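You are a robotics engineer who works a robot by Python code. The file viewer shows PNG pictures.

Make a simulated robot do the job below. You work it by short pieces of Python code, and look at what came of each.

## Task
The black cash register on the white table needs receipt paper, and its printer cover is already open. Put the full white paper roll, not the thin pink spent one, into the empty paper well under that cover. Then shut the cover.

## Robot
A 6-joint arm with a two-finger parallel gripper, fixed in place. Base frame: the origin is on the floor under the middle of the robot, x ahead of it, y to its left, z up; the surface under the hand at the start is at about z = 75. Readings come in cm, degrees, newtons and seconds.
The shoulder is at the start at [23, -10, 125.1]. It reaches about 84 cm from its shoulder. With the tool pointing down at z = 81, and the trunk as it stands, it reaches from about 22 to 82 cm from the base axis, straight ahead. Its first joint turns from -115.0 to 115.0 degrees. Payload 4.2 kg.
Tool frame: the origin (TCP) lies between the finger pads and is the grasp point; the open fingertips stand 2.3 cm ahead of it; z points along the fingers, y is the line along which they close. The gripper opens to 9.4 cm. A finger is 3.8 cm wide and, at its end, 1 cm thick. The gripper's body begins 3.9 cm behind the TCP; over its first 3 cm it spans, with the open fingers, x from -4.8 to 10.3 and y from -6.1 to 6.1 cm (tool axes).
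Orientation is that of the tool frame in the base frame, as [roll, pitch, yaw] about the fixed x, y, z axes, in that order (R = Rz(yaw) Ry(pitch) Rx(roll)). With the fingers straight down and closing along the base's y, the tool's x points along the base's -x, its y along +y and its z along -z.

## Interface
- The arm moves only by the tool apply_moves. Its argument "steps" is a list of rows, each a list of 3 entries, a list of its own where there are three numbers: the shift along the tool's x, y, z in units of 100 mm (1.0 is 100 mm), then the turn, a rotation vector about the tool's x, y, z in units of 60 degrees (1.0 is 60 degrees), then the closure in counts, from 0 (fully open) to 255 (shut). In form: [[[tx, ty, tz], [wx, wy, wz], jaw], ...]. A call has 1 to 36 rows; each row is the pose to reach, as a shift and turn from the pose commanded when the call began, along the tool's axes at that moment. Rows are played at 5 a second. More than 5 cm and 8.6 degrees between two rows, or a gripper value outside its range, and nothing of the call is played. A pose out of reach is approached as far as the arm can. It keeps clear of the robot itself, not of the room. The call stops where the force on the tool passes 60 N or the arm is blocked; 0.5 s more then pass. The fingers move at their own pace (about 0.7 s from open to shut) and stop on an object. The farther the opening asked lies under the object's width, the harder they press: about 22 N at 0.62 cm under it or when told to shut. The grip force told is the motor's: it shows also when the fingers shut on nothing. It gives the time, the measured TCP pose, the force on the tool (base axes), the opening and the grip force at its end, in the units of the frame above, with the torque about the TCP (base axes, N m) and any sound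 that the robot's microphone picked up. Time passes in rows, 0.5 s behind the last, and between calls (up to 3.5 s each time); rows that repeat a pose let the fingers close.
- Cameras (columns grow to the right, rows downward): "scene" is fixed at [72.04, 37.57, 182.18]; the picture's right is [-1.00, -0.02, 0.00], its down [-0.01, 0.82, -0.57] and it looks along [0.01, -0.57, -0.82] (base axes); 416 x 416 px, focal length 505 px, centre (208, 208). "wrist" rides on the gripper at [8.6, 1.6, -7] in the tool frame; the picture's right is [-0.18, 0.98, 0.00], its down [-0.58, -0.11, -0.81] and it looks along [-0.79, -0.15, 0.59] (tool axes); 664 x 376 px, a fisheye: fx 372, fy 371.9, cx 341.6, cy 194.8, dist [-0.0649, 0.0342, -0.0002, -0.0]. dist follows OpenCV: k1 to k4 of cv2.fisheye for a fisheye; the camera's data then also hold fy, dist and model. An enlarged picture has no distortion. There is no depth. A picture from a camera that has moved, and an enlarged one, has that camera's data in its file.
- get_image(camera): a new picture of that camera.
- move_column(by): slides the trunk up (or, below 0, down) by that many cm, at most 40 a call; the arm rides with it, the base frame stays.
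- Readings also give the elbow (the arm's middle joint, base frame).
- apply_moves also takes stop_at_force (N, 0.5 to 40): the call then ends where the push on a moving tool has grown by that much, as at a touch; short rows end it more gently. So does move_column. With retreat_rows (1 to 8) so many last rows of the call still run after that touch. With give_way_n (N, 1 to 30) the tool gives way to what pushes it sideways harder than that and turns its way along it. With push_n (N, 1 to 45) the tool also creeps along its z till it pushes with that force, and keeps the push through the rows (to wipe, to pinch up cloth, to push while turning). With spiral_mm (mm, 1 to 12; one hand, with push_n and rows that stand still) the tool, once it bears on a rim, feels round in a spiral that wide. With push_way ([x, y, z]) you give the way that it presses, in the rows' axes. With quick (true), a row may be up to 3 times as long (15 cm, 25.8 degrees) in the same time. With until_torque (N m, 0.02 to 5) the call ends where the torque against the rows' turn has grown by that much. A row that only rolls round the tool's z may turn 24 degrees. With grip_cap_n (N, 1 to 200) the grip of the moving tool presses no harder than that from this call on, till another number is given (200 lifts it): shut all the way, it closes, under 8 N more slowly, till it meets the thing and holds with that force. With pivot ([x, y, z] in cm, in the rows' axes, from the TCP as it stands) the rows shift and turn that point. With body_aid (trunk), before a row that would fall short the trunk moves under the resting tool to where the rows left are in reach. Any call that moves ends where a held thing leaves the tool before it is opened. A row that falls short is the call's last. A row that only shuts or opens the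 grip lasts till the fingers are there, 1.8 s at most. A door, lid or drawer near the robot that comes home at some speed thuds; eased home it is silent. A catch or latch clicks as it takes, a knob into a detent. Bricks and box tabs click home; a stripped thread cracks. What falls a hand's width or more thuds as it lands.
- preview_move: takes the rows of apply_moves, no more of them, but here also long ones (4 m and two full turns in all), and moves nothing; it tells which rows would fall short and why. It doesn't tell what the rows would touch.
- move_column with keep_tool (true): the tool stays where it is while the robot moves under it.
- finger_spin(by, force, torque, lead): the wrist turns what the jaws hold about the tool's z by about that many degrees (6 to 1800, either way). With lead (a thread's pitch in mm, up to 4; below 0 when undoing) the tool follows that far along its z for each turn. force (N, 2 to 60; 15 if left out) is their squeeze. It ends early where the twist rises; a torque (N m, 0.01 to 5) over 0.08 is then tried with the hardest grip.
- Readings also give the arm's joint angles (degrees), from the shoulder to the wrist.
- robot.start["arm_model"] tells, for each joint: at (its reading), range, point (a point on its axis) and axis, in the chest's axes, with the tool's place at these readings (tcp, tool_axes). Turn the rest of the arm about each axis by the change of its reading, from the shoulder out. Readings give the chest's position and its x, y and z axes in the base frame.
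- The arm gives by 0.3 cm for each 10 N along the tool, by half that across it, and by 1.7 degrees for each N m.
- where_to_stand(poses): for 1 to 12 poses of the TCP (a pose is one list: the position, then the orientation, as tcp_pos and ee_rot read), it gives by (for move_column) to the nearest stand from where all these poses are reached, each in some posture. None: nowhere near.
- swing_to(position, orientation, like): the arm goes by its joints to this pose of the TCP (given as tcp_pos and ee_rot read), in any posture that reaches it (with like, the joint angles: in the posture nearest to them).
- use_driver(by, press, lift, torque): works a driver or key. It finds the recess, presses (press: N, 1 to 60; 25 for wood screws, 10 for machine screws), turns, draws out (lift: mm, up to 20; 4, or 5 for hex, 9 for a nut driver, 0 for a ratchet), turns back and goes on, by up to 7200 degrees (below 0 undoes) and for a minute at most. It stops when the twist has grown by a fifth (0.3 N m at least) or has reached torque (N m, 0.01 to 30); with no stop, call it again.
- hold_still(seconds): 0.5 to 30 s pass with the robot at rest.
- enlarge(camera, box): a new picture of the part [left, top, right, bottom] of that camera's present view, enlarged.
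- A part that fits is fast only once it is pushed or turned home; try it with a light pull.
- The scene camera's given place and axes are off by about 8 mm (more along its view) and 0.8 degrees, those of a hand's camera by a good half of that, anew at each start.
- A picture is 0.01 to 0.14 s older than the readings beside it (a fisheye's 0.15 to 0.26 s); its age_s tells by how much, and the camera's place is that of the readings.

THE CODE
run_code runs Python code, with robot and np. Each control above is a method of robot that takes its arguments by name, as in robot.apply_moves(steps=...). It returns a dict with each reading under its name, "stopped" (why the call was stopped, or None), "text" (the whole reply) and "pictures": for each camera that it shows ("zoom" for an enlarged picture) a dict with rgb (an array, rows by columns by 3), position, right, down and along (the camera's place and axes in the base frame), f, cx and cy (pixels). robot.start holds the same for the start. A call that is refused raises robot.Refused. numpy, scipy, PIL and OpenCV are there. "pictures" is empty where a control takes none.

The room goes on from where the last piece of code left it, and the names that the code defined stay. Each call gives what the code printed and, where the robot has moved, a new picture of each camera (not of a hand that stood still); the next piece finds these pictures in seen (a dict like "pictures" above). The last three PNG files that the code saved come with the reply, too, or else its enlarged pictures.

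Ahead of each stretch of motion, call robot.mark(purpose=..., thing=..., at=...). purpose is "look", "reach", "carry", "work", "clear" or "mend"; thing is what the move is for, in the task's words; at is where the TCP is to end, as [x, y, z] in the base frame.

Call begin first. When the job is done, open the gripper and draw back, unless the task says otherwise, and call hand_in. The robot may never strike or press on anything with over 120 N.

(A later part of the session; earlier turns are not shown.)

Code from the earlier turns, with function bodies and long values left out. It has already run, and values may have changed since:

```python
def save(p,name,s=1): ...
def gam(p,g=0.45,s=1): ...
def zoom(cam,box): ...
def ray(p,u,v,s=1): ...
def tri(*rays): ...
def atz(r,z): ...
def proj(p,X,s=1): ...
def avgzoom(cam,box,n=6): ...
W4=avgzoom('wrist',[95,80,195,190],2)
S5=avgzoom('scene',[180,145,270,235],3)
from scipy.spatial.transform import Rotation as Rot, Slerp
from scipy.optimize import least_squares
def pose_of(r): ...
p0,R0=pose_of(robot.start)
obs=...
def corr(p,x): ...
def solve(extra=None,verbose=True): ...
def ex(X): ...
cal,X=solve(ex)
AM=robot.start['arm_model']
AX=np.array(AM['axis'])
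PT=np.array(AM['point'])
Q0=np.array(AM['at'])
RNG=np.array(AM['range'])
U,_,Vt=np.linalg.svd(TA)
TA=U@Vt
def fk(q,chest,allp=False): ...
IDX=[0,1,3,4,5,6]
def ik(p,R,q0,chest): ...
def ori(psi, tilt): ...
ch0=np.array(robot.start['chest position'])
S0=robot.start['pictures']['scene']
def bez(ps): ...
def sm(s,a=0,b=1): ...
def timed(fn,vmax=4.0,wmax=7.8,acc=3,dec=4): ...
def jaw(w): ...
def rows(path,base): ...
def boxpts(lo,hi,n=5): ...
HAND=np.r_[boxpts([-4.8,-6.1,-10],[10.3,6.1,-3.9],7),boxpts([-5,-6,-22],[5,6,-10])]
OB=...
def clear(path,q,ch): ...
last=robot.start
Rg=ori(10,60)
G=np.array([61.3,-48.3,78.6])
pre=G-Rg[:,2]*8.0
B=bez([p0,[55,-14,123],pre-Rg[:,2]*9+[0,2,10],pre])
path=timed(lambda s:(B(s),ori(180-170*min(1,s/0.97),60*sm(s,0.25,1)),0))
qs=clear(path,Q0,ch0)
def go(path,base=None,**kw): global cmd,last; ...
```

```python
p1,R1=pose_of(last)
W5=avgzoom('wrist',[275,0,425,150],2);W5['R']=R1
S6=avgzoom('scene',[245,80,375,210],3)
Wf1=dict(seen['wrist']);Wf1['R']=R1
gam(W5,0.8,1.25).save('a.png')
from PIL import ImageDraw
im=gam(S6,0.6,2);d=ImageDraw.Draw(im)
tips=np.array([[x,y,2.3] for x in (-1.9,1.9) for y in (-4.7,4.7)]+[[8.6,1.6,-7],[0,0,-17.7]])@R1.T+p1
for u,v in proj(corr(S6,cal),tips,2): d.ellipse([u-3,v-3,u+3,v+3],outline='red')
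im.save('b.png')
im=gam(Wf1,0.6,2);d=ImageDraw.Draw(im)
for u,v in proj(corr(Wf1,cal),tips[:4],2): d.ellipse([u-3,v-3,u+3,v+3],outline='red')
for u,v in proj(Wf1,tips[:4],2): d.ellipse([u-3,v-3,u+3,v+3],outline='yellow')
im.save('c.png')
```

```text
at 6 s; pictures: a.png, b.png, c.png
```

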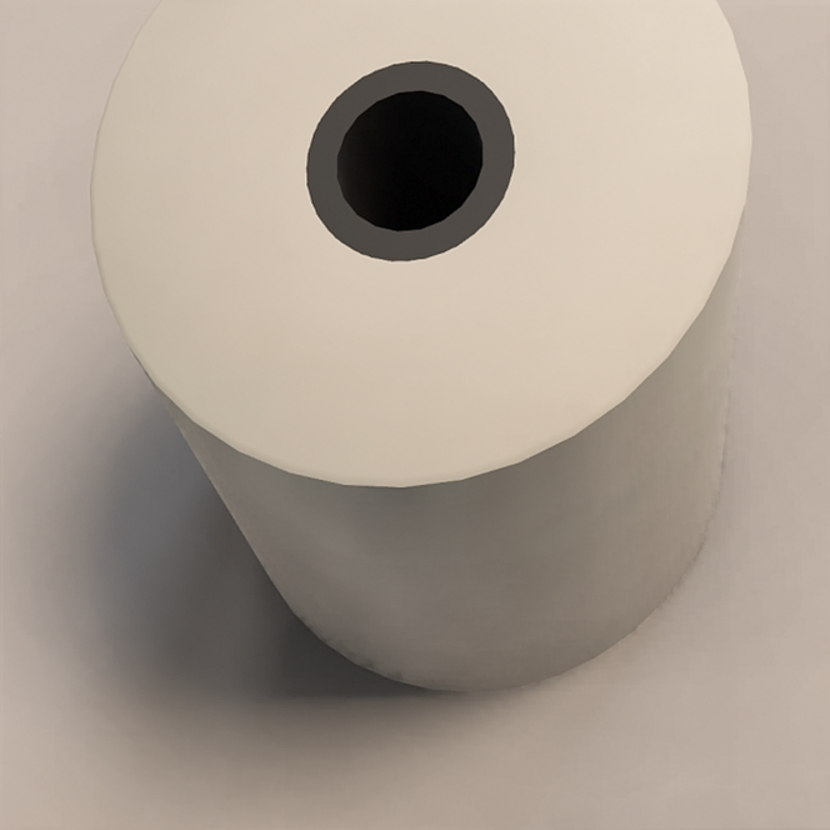

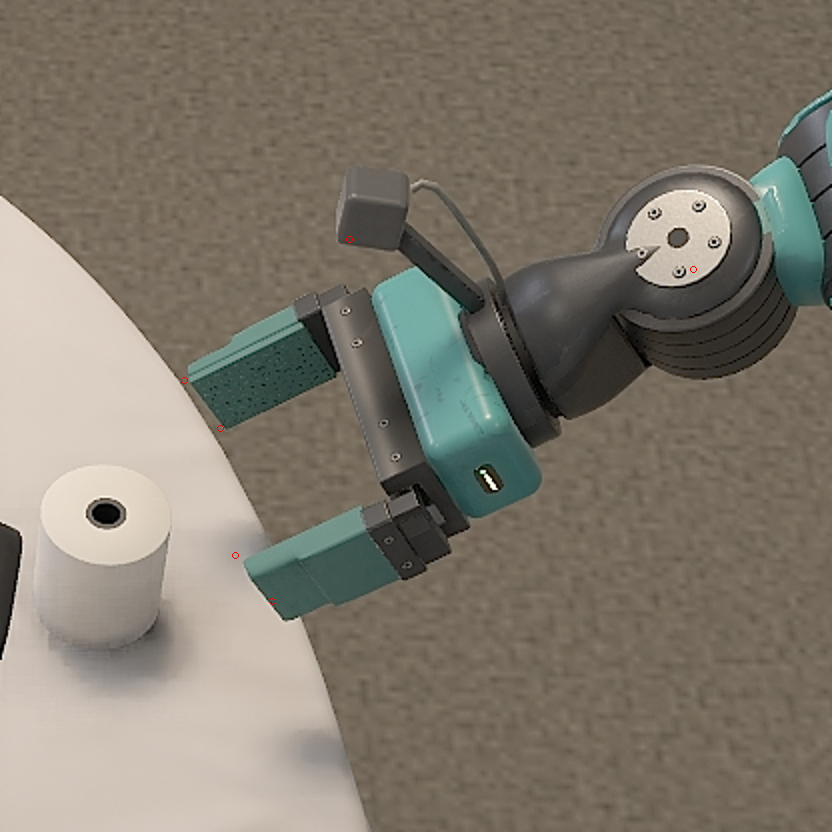

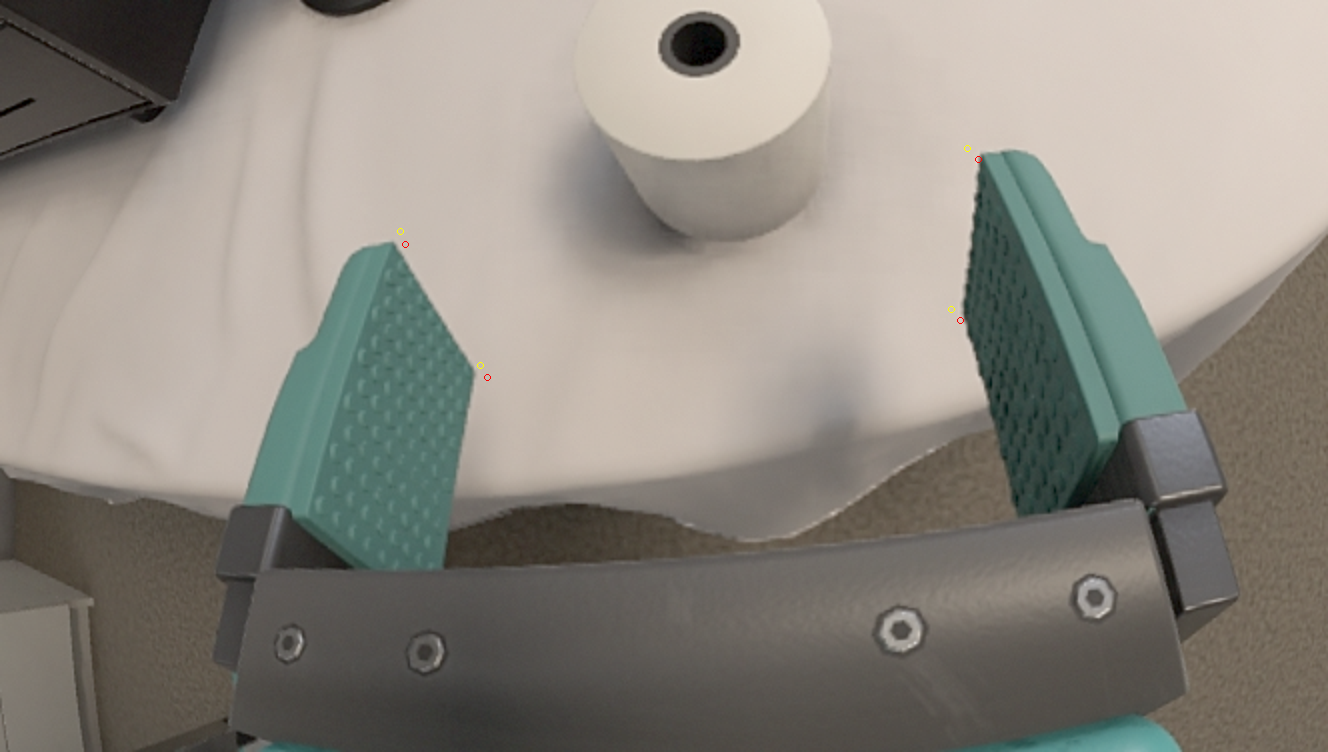

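```python
obs['roll'].append((W5,410,161,1.25))
obs.update({'t1':[(S6,190,382,2),(Wf1,981,155,2)],'t2':[(S6,225,429,2),(Wf1,963,316,2)],
's1':[(S6,345,311,2),(Wf1,1094,597,2)],'s2':[(S6,357,343,2),(Wf1,901,631,2)],'s3':[(S6,384,423,2),(Wf1,426,653,2)],'s4':[(S6,395,456,2),(Wf1,289,644,2)]})
def ex(X):
    T={k:R1.T@(X[k]-p1) for k in ('t1','t2','s1','s2','s3','s4')}
    r=[(X['roll'][2]-80.7)/0.6,(X['roll'][2]-5.7-X['pink'][2]+1.2)/0.15,(X['A'][2]-X['D'][2])/0.03,(X['B'][2]-X['C'][2])/0.03,(X['cov1'][2]-X['cov2'][2])/0.03]
    r+=list((T['t1']-[1.85,4.72,2.3])/0.1)+list((T['t2']-[-1.85,4.72,2.3])/0.1)
    r+=[(T['s1'][1]+T['s4'][1])/0.04,(T['s2'][1]+T['s3'][1])/0.04]+list((T['s1']-T['s4'])[[0,2]]/0.03)+list((T['s2']-T['s3'])[[0,2]]/0.03)
    return r
cal,X=solve(ex)
print({k:R1.T@(X[k]-p1) for k in ('t1','t2','s1','s2','s3','s4')})
c=X['roll'];Wc=corr(W5,cal)
rr=[np.linalg.norm(atz(ray(Wc,u,v,1.25),c[2])-c) for u,v in [(90,190),(128,340),(290,472),(402,487),(575,435),(705,305),(751,135)]];print(np.array(rr))
for h in (5.4,5.6,5.8): print(h,np.array([np.linalg.norm((atz(ray(Wc,u,v,1.25),c[2]-h)-c)[:2]) for u,v in [(330,645),(400,682),(480,692),(580,667),(680,585)]]))
```

```text
cal [ 0.36  0.51  0.26 -0.08 -0.25  0.8  -0.11 -0.03  0.28  0.01  0.16  0.35] cost 4.836068819646079
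A [88.51 -0.94 94.05] [0.33 0.17 0.34]
B [81.58 -0.91 92.4 ] [0.3  0.16 0.36]
C [81.55  8.99 92.4 ] [0.32 0.13 0.36]
D [88.49  8.97 94.05] [0.35 0.14 0.34]
Af [88.52 -1.02 86.49] [0.35 0.18 0.42]
rec1 [72.6  -2.12 90.81] [0.26 0.16 0.4 ]
rec2 [72.59  9.94 90.96] [0.29 0.11 0.42]
cov1 [ 89.18  -1.94 113.3 ] [0.33 0.17 0.24]
cov2 [ 89.14   9.8  113.3 ] [0.36 0.13 0.24]
hinge2 [90.34  9.82 94.96] [0.37 0.15 0.37]
k0 [73.8  -4.94 91.91] [0.26 0.17 0.38]
k7 [79.99 -4.98 93.26] [0.28 0.18 0.36]
feed [86.12 -4.95 94.93] [0.31 0.19 0.35]
roll [ 61.48 -48.79  80.66] [0.11 0.04 0.17]
pink [ 97.91 -65.16  76.16] [0.23 0.34 0.22]
led [ 72.67 -33.77  96.36] [0.19 0.32 0.33]
screw [ 71.56 -30.33  85.33] [0.2  0.32 0.4 ]
drawer [ 64.91 -26.62  86.18] [0.17 0.3  0.41]
t1 [ 58.08 -53.72  83.19] [0.07 0.05 0.09]
t2 [ 56.22 -54.05  79.98] [0.07 0.05 0.09]
s1 [ 52.3  -53.87  87.45] [0.08 0.08 0.18]
s2 [ 51.98 -52.14  87.43] [0.09 0.05 0.19]
s3 [ 51.22 -47.9   87.42] [0.09 0.05 0.19]
s4 [ 50.93 -46.17  87.45] [0.09 0.08 0.18]
{'t1': array([1.87, 4.77, 2.3 ]), 't2': array([-1.85,  4.76,  2.29]), 's1': array([ 2.66,  3.91, -4.79]), 's2': array([ 2.64,  2.15, -4.79]), 's3': array([ 2.64, -2.16, -4.8 ]), 's4': array([ 2.66, -3.91, -4.8 ])}
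[2.65 2.65 2.68 2.69 2.69 2.68 2.65]
5.4 [2.67 2.69 2.7  2.7  2.71]
5.6 [2.64 2.64 2.64 2.64 2.67]
5.8 [2.61 2.59 2.58 2.58 2.63]
at 6 s; pictures: none, as the robot has not moved
```

```python
G=np.array([61.48,-48.79,78.3]); g=G-Rg[:,2]*1.0
c0=cmd
path=timed(lambda s:(pre*(1-s)+g*s,Rg,0),vmax=2.0,acc=2,dec=3)
path+=[(g,Rg,jaw(4.4))]
go(path,base=c0);print(g)
```

```text
time: 8.1
tcp_pos: [60.62, -49.03, 78.87]
ee_rot: [179.5, -60.0, 10.5]
ft_force: [1.1, -1.3, 0.7]
wrist_torque: [-0.02, -0.06, 0.04]
gripper_width: 5.33
grip_force: 21.8
joint angles: [69.4, 107.4, 0.0, 48.4, -58.5, 3.3, 115.9]
elbow: [34.54, -40.23, 111.37]
joints allow a turn about the tool's z of: [50.0, -280.0]
trunk travel left (down, up): [-84.6, 14.4]
chest position: [23.13, -0.04, 125.12]
chest axes: [[1.0, 0.0, 0.0], [0.0, 1.0, 0.0002], [0.0, -0.0002, 1.0]]
[ 60.63 -48.94  78.8 ]
at 8 s; pictures: scene, wrist
```

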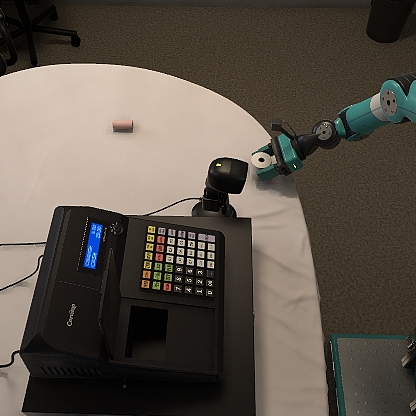

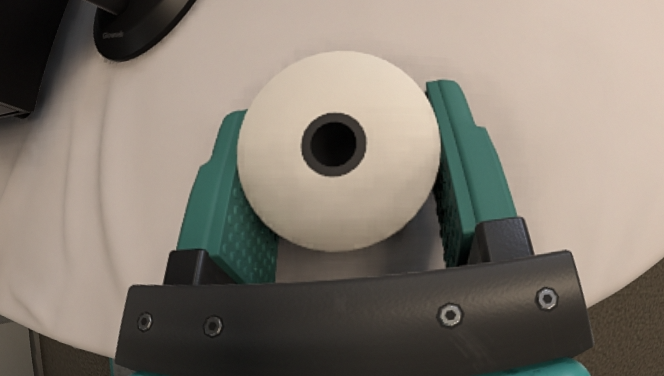

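```python
p2,R2=pose_of(last)
Wf2=dict(seen['wrist']);Wf2['R']=R2
print('top',atz(ray(corr(Wf2,cal),333.5,144.5),80.68))
print('scanner base',[atz(ray(corr(Wf2,cal),u,v),75.5) for u,v in [(120,61),(160,40),(195,3)]])
sph=np.random.default_rng(0).normal(size=(150,3));sph/=np.linalg.norm(sph,axis=1)[:,None]
HAND=np.r_[boxpts([-4.8,-6.5,-11.5],[4.8,6.5,-3.9],7),boxpts([7.5,-0.5,-11],[11.5,4,-6]),sph*5+[0,0,-17.7],sph*4.5+[0,0,-13.5]]
OB['scan']=([65.5,-38,87],[76,-28,97.5]);OB['table']=([49,-80,70],[130,60,75.1])
C0=np.array([61.48,-48.79,77.85]);ct=R2.T@(C0-p2);axt=R2.T@[0,0,1]
print(ct,axt)
Rs=ori(90,-30);print('axis at set-down',Rs@axt)
C1=np.array([62.5,-53.5,78.25])
B=bez([C0,C0+[0,0,4],C1+[0,0,3.5],C1])
def f(s):
    t=sm(s,0.04,0.96);R=ori(10+80*t,60-90*t);return B(s)-R@ct,R,jaw(4.4)
path=timed(f,vmax=2,wmax=7.5,acc=2,dec=3)
qs=clear(path,last['joint angles'],ch0)
FT=np.array([[x,y,2.3] for x in(-1.9,1.9) for y in (-3.7,3.7)])
print([round(min((FT@R.T+p)[:,2].min(),(p+R@ct)[2]-2.85*abs((R@axt)[2])-2.67*np.hypot(*(R@axt)[:2])),1) for p,R,_ in path])
print(qs.round())
print(robot.preview_move(steps=rows(path,cmd))['text'])
```

```text
top [ 61.61 -49.01  80.68]
scanner base [array([ 67.81, -34.85,  75.5 ]), array([ 68.7 , -37.75,  75.5 ]), array([ 70.83, -39.53,  75.5 ])]
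[-0.44 -0.09  1.28] [ 0.87  0.   -0.5 ]
axis at set-down [ 0.  1. -0.]
19 rows {'scan': np.float64(0.0), 'scanbase': np.float64(1.1), 'post': np.float64(1.2), 'table': np.float64(2.6), 'drawer': np.float64(10.5), 'reg': np.float64(14.7)} ikerr 0.0 
qmin [ 37.  89.   0.  47. -58.   4.  46.] qmax [ 70. 105.   0.  62.  24.  42. 115.] dq [3. 3. 0. 2. 7. 7. 7.]
[np.float64(75.9), np.float64(76.5), np.float64(76.7), np.float64(76.8), np.float64(76.9), np.float64(76.9), np.float64(76.9), np.float64(76.9), np.float64(77.0), np.float64(77.0), np.float64(77.0), np.float64(77.0), np.float64(77.0), np.float64(77.1), np.float64(77.0), np.float64(77.0), np.float64(76.8), np.float64(76.2), np.float64(75.6)]
[[ 70. 105.   0.  51. -58.   4. 115.]
 [ 68. 102.   0.  52. -55.  10. 115.]
 [ 67. 100.   0.  51. -51.  17. 114.]
 [ 65.  98.   0.  50. -48.  23. 113.]
 [ 63.  97.   0.  49. -44.  28. 111.]
 [ 61.  96.   0.  47. -40.  33. 108.]
 [ 59.  94.   0.  47. -35.  37. 103.]
 [ 57.  93.   0.  47. -29.  40.  98.]
 [ 54.  92.   0.  48. -22.  42.  91.]
 [ 52.  91.   0.  49. -15.  42.  84.]
 [ 49.  90.   0.  50.  -7.  41.  77.]
 [ 47.  90.   0.  52.  -1.  39.  71.]
 [ 44.  89.   0.  54.   6.  35.  65.]
 [ 42.  89.   0.  56.  11.  31.  59.]
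 [ 41.  89.   0.  58.  15.  25.  55.]
 [ 39.  89.   0.  60.  19.  19.  51.]
 [ 38.  90.   0.  62.  22.  12.  48.]
 [ 37.  91.   0.  62.  24.   7.  46.]
 [ 37.  93.   0.  61.  24.   7.  46.]]
every row is in reach
at 8 s; pictures: scene, wrist
```

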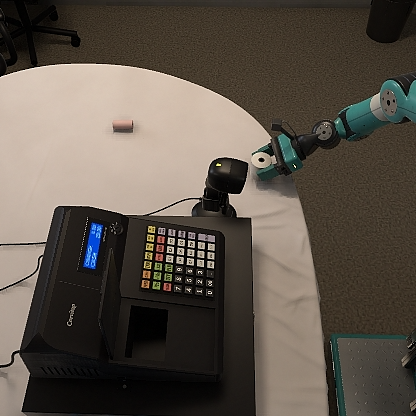

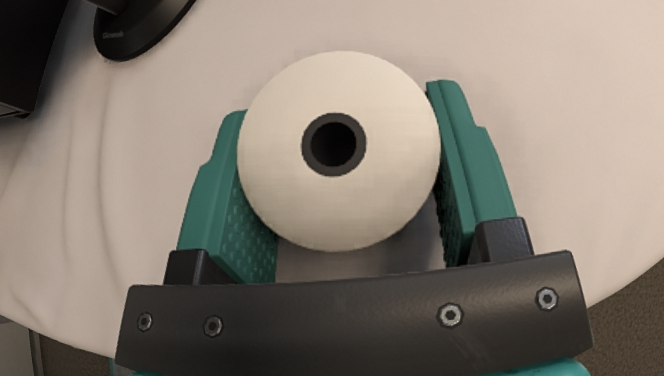

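```python
C0=np.array([61.52,-48.87,77.85]);ct=R2.T@(C0-p2);print(ct)
Cc=cmd[0]+cmd[1]@ct
def mk(psi,xy):
    C1=np.r_[xy,78.25]
    B=bez([Cc,Cc+[0,-2.5,4],C1+[0,0,3],C1+[0,0,2.5],C1])
    def f(s):
        t=sm(s,0.04,0.96);R=ori(10+(psi-10)*t,60-90*t);return B(s)-R@ct,R,jaw(4.4)
    return timed(f,vmax=2,wmax=7.5,acc=2,dec=3),C1
for psi,xy in ((90,(62.5,-56.5)),(80,(62,-56.5)),(70,(61,-56)),(90,(63,-57.5))):
    path,C1=mk(psi,xy);print(psi,xy)
    qs=clear(path,last['joint angles'],ch0)
    pp=[]
    for t in np.linspace(0,1,10):
        R=ori(psi+(90)*t,-30+12*t);pp.append((C1-R[:,2]*2.0+[0,0,2*np.sin(np.pi*t)],R,0))
    clear(pp,qs[-1],ch0)
```

```text
[-0.43 -0.    1.3 ]
90 (62.5, -56.5)
19 rows {'scan': np.float64(2.7), 'scanbase': np.float64(2.5), 'post': np.float64(3.9), 'table': np.float64(2.3), 'drawer': np.float64(13.5), 'reg': np.float64(17.7)} ikerr 0.32 
qmin [ 40.  93.   0.  19. -59.   4.  42.] qmax [ 70. 107.   0.  54.  23.  57. 124.] dq [ 3.  4.  0. 11. 12. 10. 12.]
10 rows {'scan': np.float64(2.8), 'scanbase': np.float64(2.8), 'post': np.float64(3.9), 'table': np.float64(4.3), 'drawer': np.float64(13.3), 'reg': np.float64(17.6)} ikerr 0.0 
qmin [ 40.  86.   0.  44. -17.   1. -47.] qmax [57. 96.  0. 67. 23. 29. 42.] dq [ 3.  4.  0.  8.  6.  7. 11.]
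80 (62, -56.5)
18 rows {'scan': np.float64(2.1), 'scanbase': np.float64(2.9), 'post': np.float64(4.0), 'table': np.float64(2.3), 'drawer': np.float64(13.7), 'reg': np.float64(18.2)} ikerr 0.0 
qmin [ 38.  94.   0.  28. -59.   4.  49.] qmax [ 70. 106.   0.  49.  27.  50. 119.] dq [3. 2. 0. 5. 9. 8. 9.]
10 rows {'scan': np.float64(2.2), 'scanbase': np.float64(3.3), 'post': np.float64(4.0), 'table': np.float64(4.3), 'drawer': np.float64(13.4), 'reg': np.float64(17.8)} ikerr 0.0 
qmin [ 39.  86.   0.  49. -14.   3. -39.] qmax [56. 96.  0. 67. 27. 23. 49.] dq [ 2.  4.  0.  8.  6.  7. 11.]
70 (61, -56)
17 rows {'scan': np.float64(1.7), 'scanbase': np.float64(2.9), 'post': np.float64(4.1), 'table': np.float64(2.3), 'drawer': np.float64(13.8), 'reg': np.float64(17.9)} ikerr 0.0 
qmin [ 38.  93.   0.  40. -59.   4.  56.] qmax [ 70. 106.   0.  49.  31.  45. 118.] dq [3. 3. 0. 2. 9. 7. 7.]
10 rows {'scan': np.float64(1.8), 'scanbase': np.float64(3.3), 'post': np.float64(3.8), 'table': np.float64(4.3), 'drawer': np.float64(13.2), 'reg': np.float64(17.7)} ikerr 0.0 
qmin [ 38.  85.   0.  46. -11.   3. -31.] qmax [55. 97.  0. 70. 31. 23. 56.] dq [ 2.  5.  0. 10.  6.  8. 11.]
90 (63, -57.5)
19 rows {'scan': np.float64(3.2), 'scanbase': np.float64(3.1), 'post': np.float64(4.5), 'table': np.float64(2.3), 'drawer': np.float64(14.5), 'reg': np.float64(18.5)} ikerr 0.67 
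qmin [ 40.  95.   0.  14. -59.   4.  40.] qmax [ 70. 109.   0.  50.  23.  62. 126.] dq [ 3.  5.  0. 11. 11.  9. 12.]
10 rows {'scan': np.float64(3.2), 'scanbase': np.float64(3.6), 'post': np.float64(4.5), 'table': np.float64(4.3), 'drawer': np.float64(14.2), 'reg': np.float64(18.5)} ikerr 0.0 
qmin [ 40.  87.   0.  36. -18.   4. -45.] qmax [57. 99.  0. 63. 23. 34. 40.] dq [ 3.  4.  0. 10.  6.  8. 11.]
at 8 s; pictures: none, as the robot has not moved
```

```python
E=np.array([atz(ray(corr(Wf1,cal),u,v),75) for u,v in [(330,243),(480,207),(590,157),(660,112)]]);print(E)
path,C1=mk(80,(62.2,-56.2))
assert np.linalg.norm(E[:,:2]-C1[:2],axis=1).min()>5.5
qs=clear(path,last['joint angles'],ch0)
robot.mark(purpose='carry',thing='full white paper roll (laid on its side, since the fingers fit into the well only at its ends)',at=(path[-1][0]-[0,0,0.55]).tolist())
go(path,base=cmd)
if not last['stopped']:
    p,R=cmd
    go([(p-[0,0,0.15*i],R,jaw(4.4)) for i in range(1,7)],base=cmd,stop_at_force=2.0)
    pp,RR=pose_of(last);print('roll centre',pp+RR@ct,RR@axt)
```

```text
[[ 52.48 -47.61  75.  ]
 [ 54.77 -55.09  75.  ]
 [ 57.89 -61.74  75.  ]
 [ 61.41 -67.89  75.  ]]
18 rows {'scan': np.float64(1.7), 'scanbase': np.float64(2.6), 'post': np.float64(3.6), 'table': np.float64(2.3), 'drawer': np.float64(13.4), 'reg': np.float64(17.8)} ikerr 0.0 
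qmin [ 38.  94.   0.  30. -59.   4.  49.] qmax [ 70. 106.   0.  49.  28.  50. 119.] dq [3. 3. 0. 4. 9. 8. 9.]
time: 12.2
tcp_pos: [62.45, -55.24, 79.41]
ee_rot: [-179.8, 30.1, 80.3]
ft_force: [0.0, -0.8, 0.1]
wrist_torque: [0.03, -0.02, 0.0]
gripper_width: 5.33
grip_force: 21.4
joint angles: [38.0, 97.3, 0.0, 47.0, 27.8, 18.3, 48.8]
elbow: [50.09, -31.19, 117.17]
joints allow a turn about the tool's z of: [120.0, -220.0]
trunk travel left (down, up): [-84.6, 14.4]
chest position: [23.13, -0.04, 125.12]
chest axes: [[1.0, 0.0, -0.0001], [0.0, 1.0, 0.0001], [0.0001, -0.0001, 1.0]]
time: 14.1
tcp_pos: [62.5, -55.23, 78.67]
ee_rot: [-179.8, 29.9, 80.2]
ft_force: [0.0, 0.0, 0.9]
wrist_torque: [0.01, -0.02, 0.03]
gripper_width: 5.33
grip_force: 20.9
joint angles: [38.0, 99.0, 0.0, 44.5, 27.9, 19.1, 48.5]
elbow: [49.5, -31.16, 116.13]
joints allow a turn about the tool's z of: [120.0, -220.0]
trunk travel left (down, up): [-84.6, 14.4]
chest position: [23.12, -0.03, 125.12]
chest axes: [[1.0, 0.0, 0.0], [0.0, 1.0, 0.0001], [0.0, -0.0001, 1.0]]
stopped in row 6: the force on the tool changed by as much as was asked; the commanded pose now lies on the row's line, as far along as the tool got
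roll centre [ 62.32 -56.23  77.75] [0.18 0.98 0.  ]
at 14 s; pictures: scene, wrist
```

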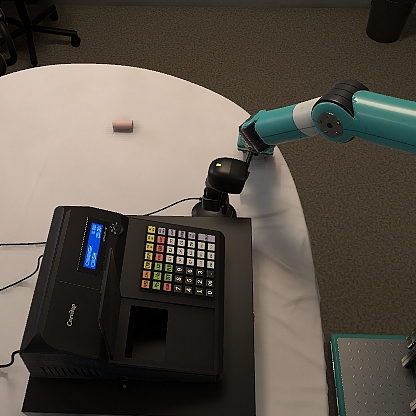

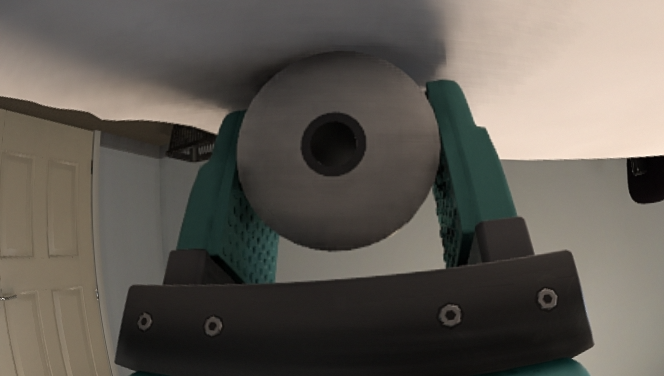

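```python
p3,R3=pose_of(last);C2=p3+R3@ct
robot.mark(purpose='reach',thing='full white paper roll (by its flat ends)',at=(C2+[-0.6,0.1,1.9]).tolist())
go([(p3,R3,jaw(w)) for w in (5.2,5.8,7.5,9.41)])
a=robot.get_image(camera='wrist')['pictures']['wrist']
gam(a,0.7,1).save('a.png')
```

```text
time: 15.6
tcp_pos: [62.51, -55.24, 78.67]
ee_rot: [-180.0, 30.3, 80.2]
ft_force: [-0.2, 0.5, 0.2]
mean force: [0.29, -0.04, 0.22]
wrist_torque: [0.03, 0.0, 0.02]
gripper_width: 9.35
grip_force: 0.1
joint angles: [37.9, 99.0, 0.0, 44.6, 28.1, 18.8, 48.6]
elbow: [49.67, -30.94, 115.96]
joints allow a turn about the tool's z of: [120.0, -220.0]
trunk travel left (down, up): [-84.6, 14.4]
chest position: [23.13, -0.04, 125.12]
chest axes: [[1.0, 0.0, -0.0001], [0.0, 1.0, 0.0001], [0.0001, -0.0001, 1.0]]
at 16 s; pictures: scene, wrist, a.png
```

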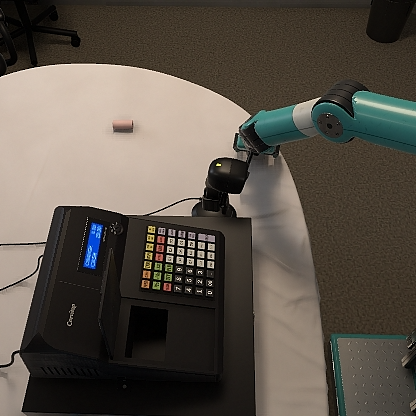

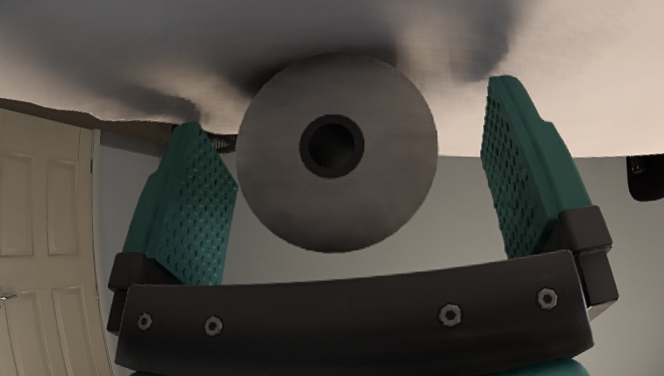

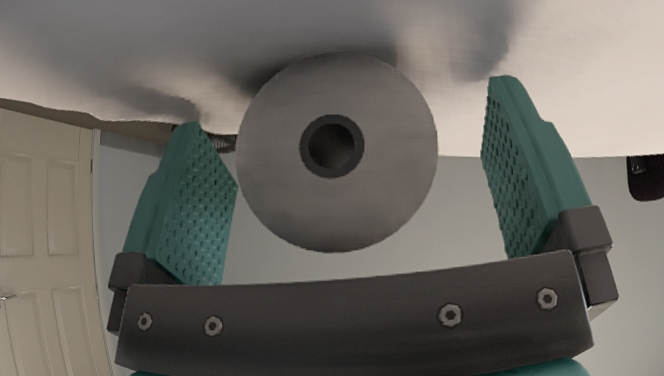

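```python
C2=np.array([62.29,-56.22,77.72])
Re=ori(170,-14)
ca=cmd[1].T@(C2-cmd[0]);cb=np.array([0.1,0,2.0]);print(ca)
def f(s):
    R=ori(80.2+89.8*s,-30+16*s);return C2-R@(ca*(1-s)+cb*s)+[0,0,1.5*np.sin(np.pi*s)],R,0
path=timed(f,vmax=2,wmax=7.8,acc=2,dec=3)
qs=clear(path,last['joint angles'],ch0)
# finger-to-roll clearance
FG=np.r_[boxpts([-1.9,4.68,-3.9],[1.9,6,2.3],9),boxpts([-1.9,-6,-3.9],[1.9,-4.68,2.3],9)]
ax=np.array([np.cos(np.radians(80)),np.sin(np.radians(80)),0])
def dcyl(W):
    e=W-C2;a=e@ax;r=np.linalg.norm(e-np.outer(a,ax),axis=1)
    return np.hypot(np.maximum(abs(a)-2.85,0),np.maximum(r-2.67,0)).min()
dd=np.array([dcyl(FG@R.T+p) for p,R,_ in path]);print(dd)
assert dd.min()>0.7
go(path,base=cmd)
Wf3=dict(robot.get_image(camera='wrist')['pictures']['wrist']);Wf3['R']=pose_of(last)[1]
def cylpts(C,ax):
    u=np.cross(ax,[0,0,1]);u/=np.linalg.norm(u);v=np.cross(ax,u);t=np.linspace(0,2*np.pi,48)
    return np.concatenate([C+h*ax+2.67*(np.outer(np.cos(t),u)+np.outer(np.sin(t),v)) for h in(-2.85,2.85)])
def overlay(p,Ws,name,s=2,g=0.7):
    im=gam(p,g,s);d=ImageDraw.Draw(im)
    for u,v in proj(corr(p,cal),Ws,s): d.ellipse([u-1.5,v-1.5,u+1.5,v+1.5],fill='red')
    im.save(name)
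overlay(Wf3,cylpts(C2,ax),'a.png')
```

```text
[-0.4  -0.03  1.33]
14 rows {'scan': np.float64(2.1), 'scanbase': np.float64(2.4), 'post': np.float64(3.5), 'table': np.float64(3.4), 'drawer': np.float64(13.2), 'reg': np.float64(17.6)} ikerr 0.0 
qmin [ 39.  88.   0.  45. -11.   5. -38.] qmax [54. 97.  0. 63. 25. 29. 46.] dq [2. 3. 0. 6. 4. 4. 8.]
[1.85 1.55 1.29 1.1  0.95 0.88 0.84 0.84 0.92 1.06 1.27 1.54 1.74 1.83]
time: 18.9
tcp_pos: [61.83, -56.21, 79.65]
ee_rot: [-179.6, 14.0, 170.3]
ft_force: [0.6, -0.6, -0.5]
wrist_torque: [-0.02, 0.0, 0.03]
gripper_width: 9.35
grip_force: 0.0
joint angles: [54.2, 95.3, 0.0, 45.0, -11.0, 29.0, -38.2]
elbow: [42.94, -38.17, 118.62]
joints allow a turn about the tool's z of: [210.0, -130.0]
trunk travel left (down, up): [-84.6, 14.4]
chest position: [23.13, -0.04, 125.12]
chest axes: [[1.0, 0.0, -0.0001], [0.0, 1.0, 0.0001], [0.0001, -0.0001, 1.0]]
at 19 s; pictures: scene, wrist, a.png
```

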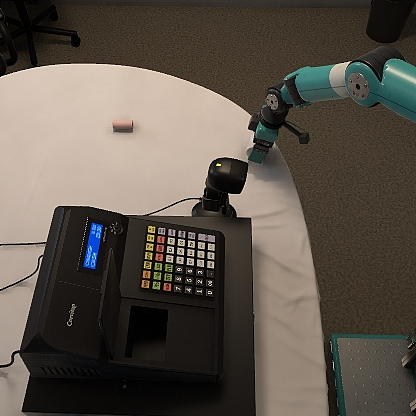

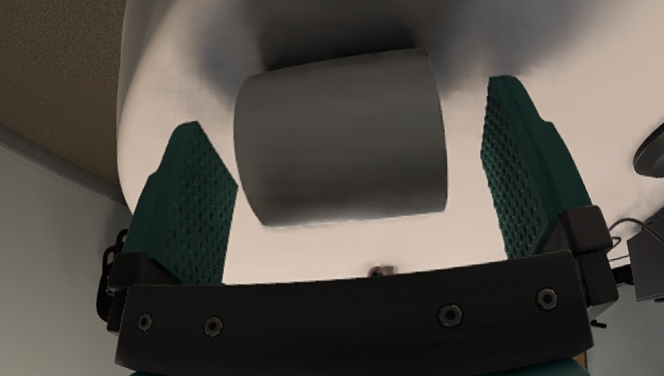

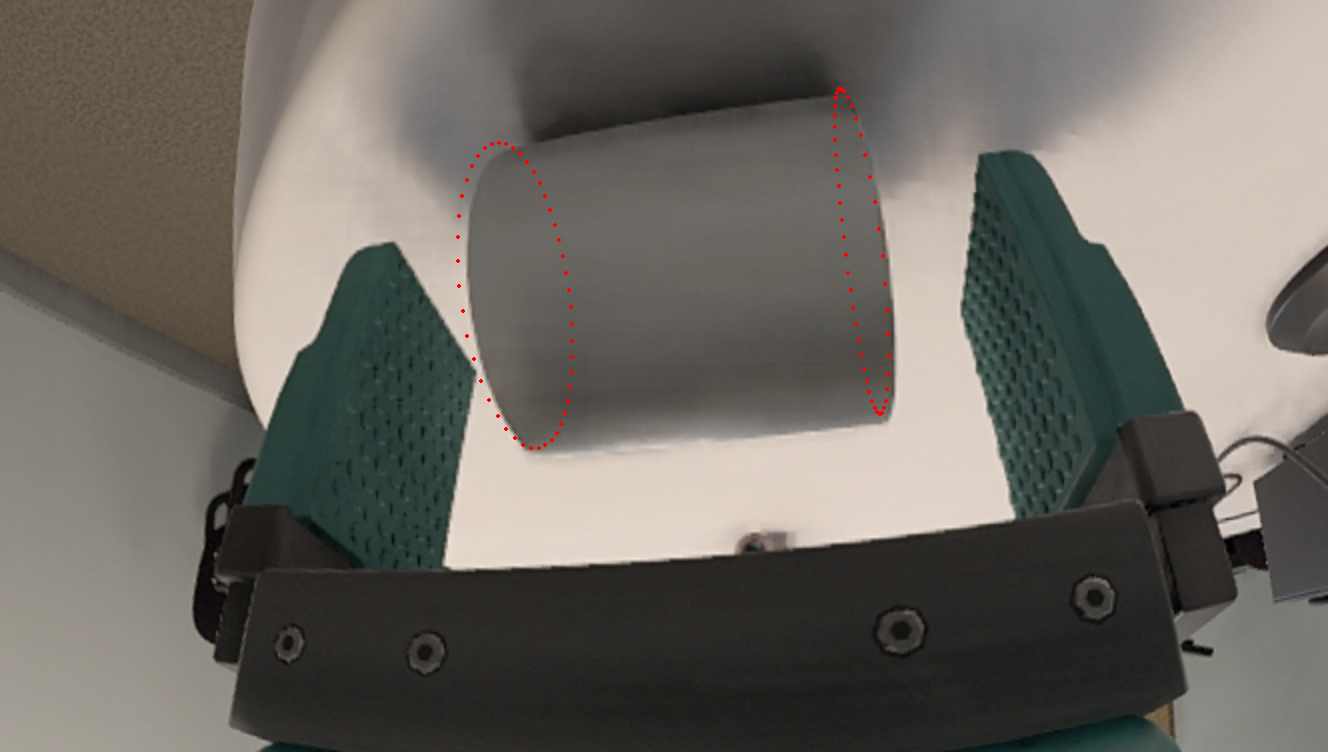

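```python
J=jaw(4.8)
go([(cmd[0],cmd[1],J)],base=cmd)
assert 5.3<last['gripper_width']<5.9
ct=np.array([0.0,0,2.0])
Ca=cmd[0]+cmd[1]@ct; Cb=np.array([79.5,2.0,103.0])
OB['cover']=([88.8,-2.2,95],[91,10,113.6])
B=bez([Ca,Ca+[-2,0,20],[52,-36,112],[68,-8,110],Cb])
def f(s):
    R=ori(170+10*s,-14);return B(s)-R@ct,R,J
path=timed(f,vmax=4.5,acc=4,dec=4)
qs=clear(path,last['joint angles'],ch0)
lo,hi=OB['scan'];A=np.array([p+R@ct for p,R,_ in path])
dm=np.linalg.norm(np.maximum(np.maximum(np.array(lo)-A,A-np.array(hi)),0),axis=1).min();print(dm);print(A[::3])
assert dm>7
robot.mark(purpose='carry',thing='full white paper roll',at=[84.6,4.0,91.1])
go(path,base=cmd)
```

```text
time: 19.4
tcp_pos: [61.83, -56.2, 79.65]
ee_rot: [-179.7, 14.1, 170.3]
ft_force: [0.5, 0.5, 0.8]
mean force: [-0.55, -0.03, 0.12]
wrist_torque: [0.1, 0.02, -0.01]
gripper_width: 5.68
grip_force: 19.3
joint angles: [54.2, 95.3, 0.0, 45.0, -11.1, 29.0, -38.1]
elbow: [42.94, -38.17, 118.62]
joints allow a turn about the tool's z of: [210.0, -130.0]
trunk travel left (down, up): [-84.6, 14.4]
chest position: [23.13, -0.04, 125.12]
chest axes: [[1.0, 0.0, -0.0001], [0.0, 1.0, 0.0001], [0.0001, -0.0001, 1.0]]
21 rows {'scan': np.float64(7.2), 'scanbase': np.float64(12.5), 'post': np.float64(13.3), 'table': np.float64(8.3), 'drawer': np.float64(21.0), 'reg': np.float64(15.6), 'cover': np.float64(6.1)} ikerr 0.0 
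qmin [-14.  31.   0.  48. -11.  11. -41.] qmax [ 54.  93.   0. 124.   4.  28.  12.] dq [ 7.  8.  0. 11.  2.  3.  6.]
8.209619056660838
[[ 62.27 -56.21  78.85]
 [ 60.78 -53.88  88.41]
 [ 59.31 -45.61  98.64]
 [ 60.27 -33.94 104.9 ]
 [ 63.98 -21.42 107.49]
 [ 70.03  -9.55 107.08]
 [ 77.26  -0.14 104.26]]
time: 24.1
tcp_pos: [78.77, 1.99, 104.61]
ee_rot: [-179.7, 14.0, 179.6]
ft_force: [0.3, 0.1, -0.6]
wrist_torque: [-0.03, 0.0, 0.0]
gripper_width: 5.72
grip_force: 19.7
joint angles: [-13.9, 53.1, 0.0, 86.9, 4.1, 26.4, 11.9]
elbow: [52.25, -2.67, 143.13]
joints allow a turn about the tool's z of: [160.0, -180.0]
trunk travel left (down, up): [-84.6, 14.4]
chest position: [23.13, -0.03, 125.12]
chest axes: [[1.0, 0.0, -0.0001], [0.0, 1.0, 0.0001], [0.0001, -0.0001, 1.0]]
at 24 s; pictures: scene, wrist
```

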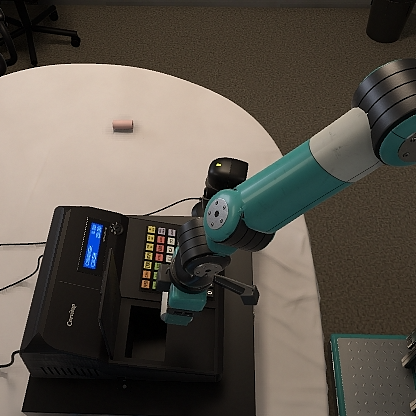

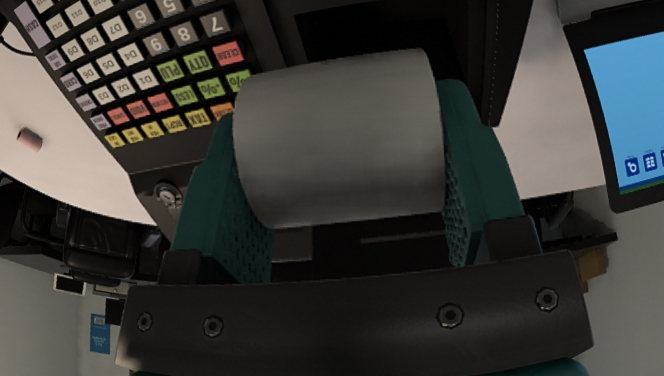

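```python
p4,R4=pose_of(last)
W6=avgzoom('wrist',[190,0,330,110],6);W6['R']=R4
W7=avgzoom('wrist',[390,0,510,110],6);W7['R']=R4
Wf4=dict(seen['wrist']);Wf4['R']=R4
def edge(*ps,n=12): return np.concatenate([np.linspace(a,b,n) for a,b in zip(ps,ps[1:])])
E=np.r_[edge(X['A'],X['B'],X['C'],X['D'],X['A']),[X['k7'],X['feed']]]
overlay(W6,E,'a.png',1.25,0.4);overlay(W7,E,'b.png',1.25,0.4)
overlay(Wf4,np.r_[E,cylpts(p4+R4@ct,R4[:,1])],'c.png',2,0.5)
```

```text
at 24 s; pictures: a.png, b.png, c.png
```

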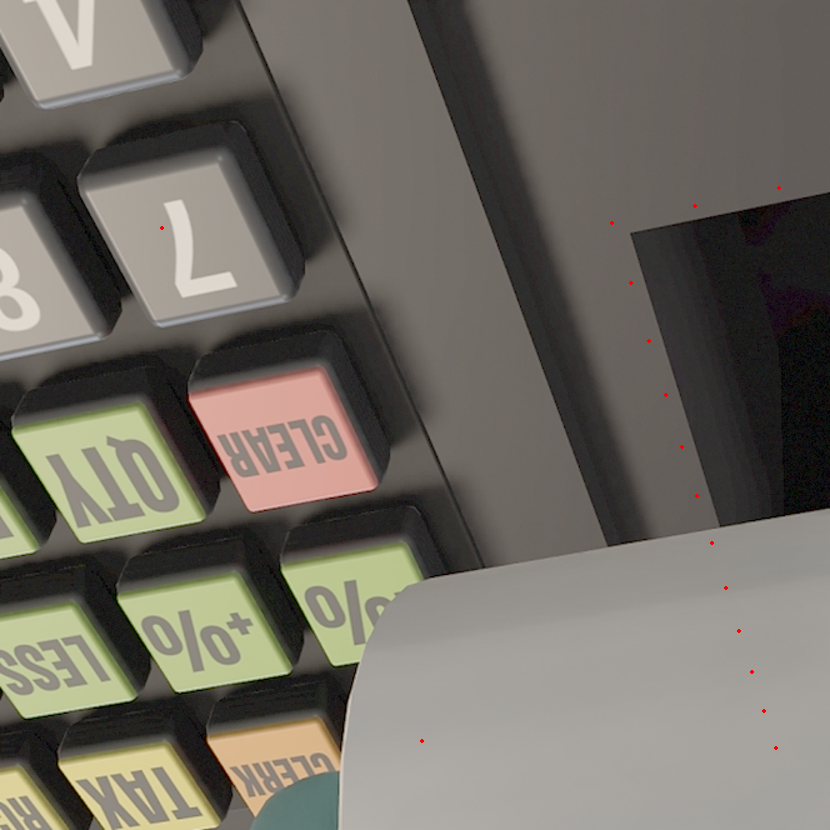

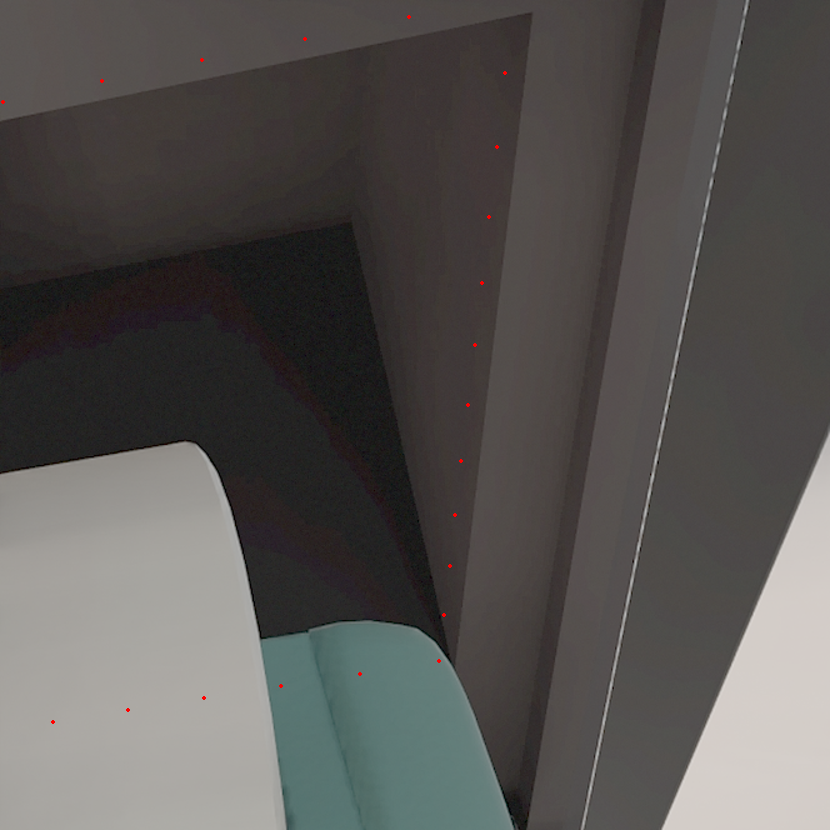

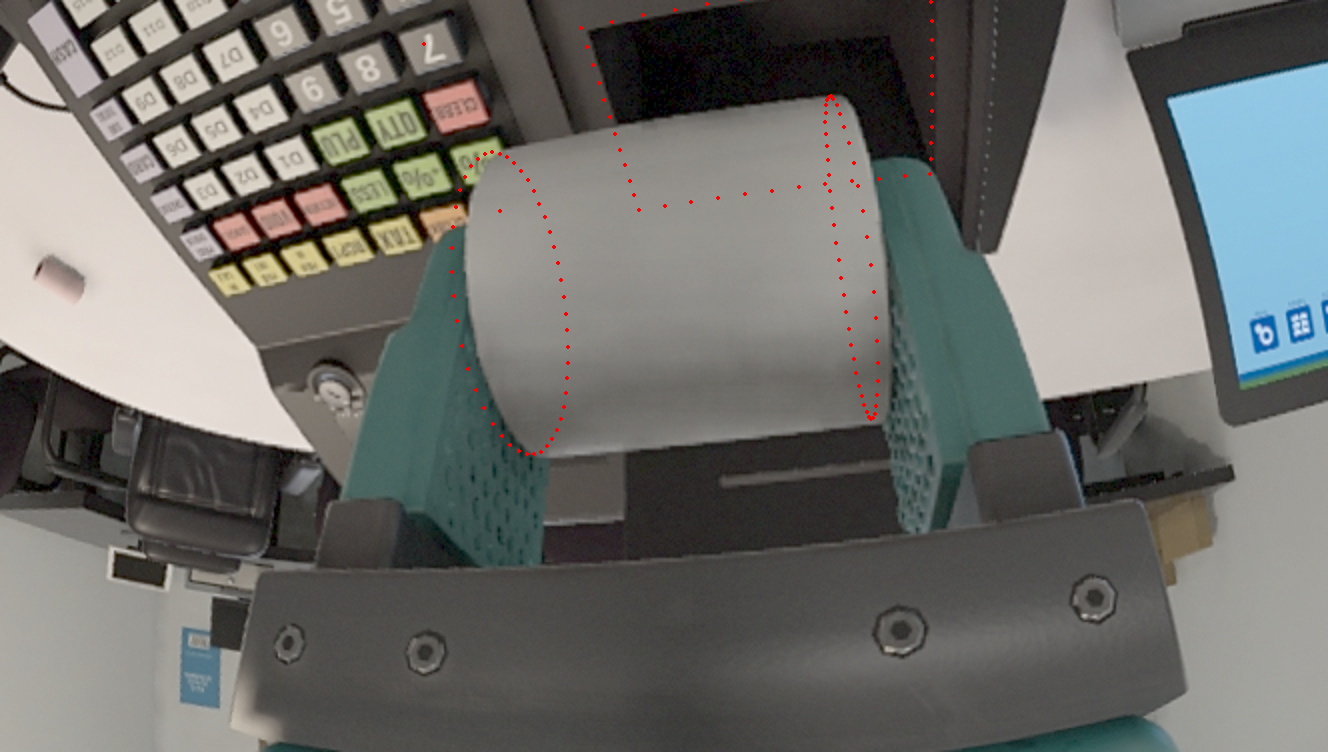

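```python
obs['B'].append((W6,631,233,1.25));obs['C'].append((W7,532,13,1.25));obs['k7'].append((W6,188,240,1.25))
cal,X=solve(ex)
o,d=ray(corr(W7,cal),352,222,1.25);print('Df',o+d*(X['D'][0]-o[0])/d[0])
print(cmd[0],fk(last['joint angles'],np.array(last['chest position']))[0],Rot.from_matrix(fk(last['joint angles'],ch0)[1]).as_euler('xyz',degrees=True))
for w in (Wf1,Wf2,Wf3,Wf4,W6): print(w['R'].T@w['along'],w['R'].T@w['right']*100)
```

```text
cal [ 0.49  0.7   0.57 -0.05 -0.12  0.91  0.04 -0.06  0.21 -0.05  0.08  0.15] cost 7.671868345899147
A [88.57 -0.79 94.07] [0.21 0.11 0.24]
B [81.57 -0.73 92.49] [0.16 0.06 0.19]
C [81.55  9.17 92.49] [0.16 0.06 0.18]
D [88.53  9.14 94.07] [0.22 0.09 0.24]
Af [88.55 -0.85 86.54] [0.24 0.13 0.32]
rec1 [72.61 -2.   90.85] [0.18 0.12 0.3 ]
rec2 [72.57 10.07 90.97] [0.19 0.09 0.31]
cov1 [ 89.3   -1.83 113.32] [0.22 0.11 0.17]
cov2 [ 89.24   9.95 113.32] [0.23 0.08 0.17]
hinge2 [90.38 10.   94.98] [0.24 0.09 0.27]
k0 [73.82 -4.83 91.94] [0.18 0.13 0.29]
k7 [80.07 -4.82 93.27] [0.18 0.12 0.24]
feed [86.18 -4.81 94.95] [0.22 0.13 0.27]
roll [ 61.59 -48.77  80.65] [0.1  0.04 0.17]
pink [ 98.11 -65.    76.17] [0.21 0.27 0.21]
led [ 72.76 -33.7   96.4 ] [0.17 0.27 0.3 ]
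screw [ 71.61 -30.18  85.44] [0.17 0.27 0.36]
drawer [ 64.94 -26.49  86.3 ] [0.15 0.26 0.37]
t1 [ 58.15 -53.75  83.23] [0.07 0.05 0.09]
t2 [ 56.26 -54.09  80.  ] [0.07 0.05 0.09]
s1 [ 52.31 -53.87  87.6 ] [0.08 0.08 0.17]
s2 [ 51.99 -52.13  87.6 ] [0.08 0.05 0.17]
s3 [ 51.24 -47.9   87.6 ] [0.09 0.05 0.17]
s4 [ 50.93 -46.16  87.6 ] [0.09 0.08 0.17]
Df [88.53  9.2  86.71]
[ 79.02   2.   104.94] [ 78.89   2.04 104.63] [-179.7    14.02  179.77]
[-0.79 -0.15  0.59] [-18.49  98.27  -0.11]
[-0.79 -0.15  0.59] [-18.37  98.3   -0.16]
[-0.79 -0.15  0.59] [-18.31  98.31  -0.2 ]
[-0.79 -0.15  0.59] [-18.31  98.31  -0.14]
[-0.79 -0.15  0.59] [-18.31  98.31  -0.14]
at 24 s; pictures: none, as the robot has not moved
```

```python
Rw=ori(180,-14)
Ca=p4+R4@ct;Cb=np.array([85.05,4.2,95.3])
B=bez([Ca,[83,3.6,101.5],[85.05,4.2,101],[85.05,4.2,99],Cb])
path=timed(lambda s:(B(s)-Rw@ct,Rw,J),vmax=2.0,acc=2,dec=4)
print(np.array([p+R@ct for p,R,_ in path]))
go(path)
pp,RR=pose_of(last);C=pp+RR@ct;print('roll',C)
assert not last['stopped'] and np.linalg.norm((C-Cb)[:2])<0.3 and np.linalg.norm(last['ft_force'])<3
zs=list(np.arange(94.8,89.9,-0.48))+[89.7,89.5,89.3,89.1,88.9,88.75]
go([(np.r_[Cb[:2],z]-Rw@ct,Rw,J) for z in zs],base=cmd,stop_at_force=3.0)
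pp,RR=pose_of(last);print('roll',pp+RR@ct)
gam(avgzoom('scene',[95,270,215,390],4),0.45,2).save('a.png')
```

```text
[[ 80.07   2.33 102.42]
 [ 81.71   2.99 101.87]
 [ 83.29   3.6  101.14]
 [ 84.51   4.03  99.85]
 [ 84.97   4.17  98.07]
 [ 85.04   4.2   96.69]
 [ 85.05   4.2   95.76]
 [ 85.05   4.2   95.3 ]]
time: 26.1
tcp_pos: [84.68, 4.27, 97.38]
ee_rot: [179.7, 14.1, -179.6]
ft_force: [-0.7, -0.3, -0.2]
wrist_torque: [0.01, 0.02, 0.0]
gripper_width: 5.72
grip_force: 18.9
joint angles: [-14.3, 70.5, 0.0, 63.1, 3.7, 32.6, 11.5]
elbow: [56.25, -1.28, 133.59]
joints allow a turn about the tool's z of: [160.0, -180.0]
trunk travel left (down, up): [-84.6, 14.4]
chest position: [23.13, -0.02, 125.12]
chest axes: [[1.0, 0.0, -0.0001], [0.0, 1.0, 0.0], [0.0001, 0.0, 1.0]]
roll [85.17  4.28 95.44]
time: 30.0
tcp_pos: [84.87, 4.31, 91.22]
ee_rot: [179.8, 14.0, -179.6]
ft_force: [-0.4, 0.4, 0.4]
wrist_torque: [-0.04, -0.02, -0.02]
gripper_width: 5.72
grip_force: 19.4
joint angles: [-14.3, 79.3, 0.0, 56.5, 3.6, 30.5, 11.7]
elbow: [56.79, -1.39, 128.15]
joints allow a turn about the tool's z of: [160.0, -180.0]
trunk travel left (down, up): [-84.7, 14.3]
chest position: [23.13, -0.02, 125.12]
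chest axes: [[1.0, 0.0, 0.0], [0.0, 1.0, 0.0], [0.0, 0.0, 1.0]]
stopped in row 17: the force on the tool changed by as much as was asked; the commanded pose now lies on the row's line, as far along as the tool got
roll [85.35  4.32 89.28]
at 30 s; pictures: scene, wrist, a.png
```

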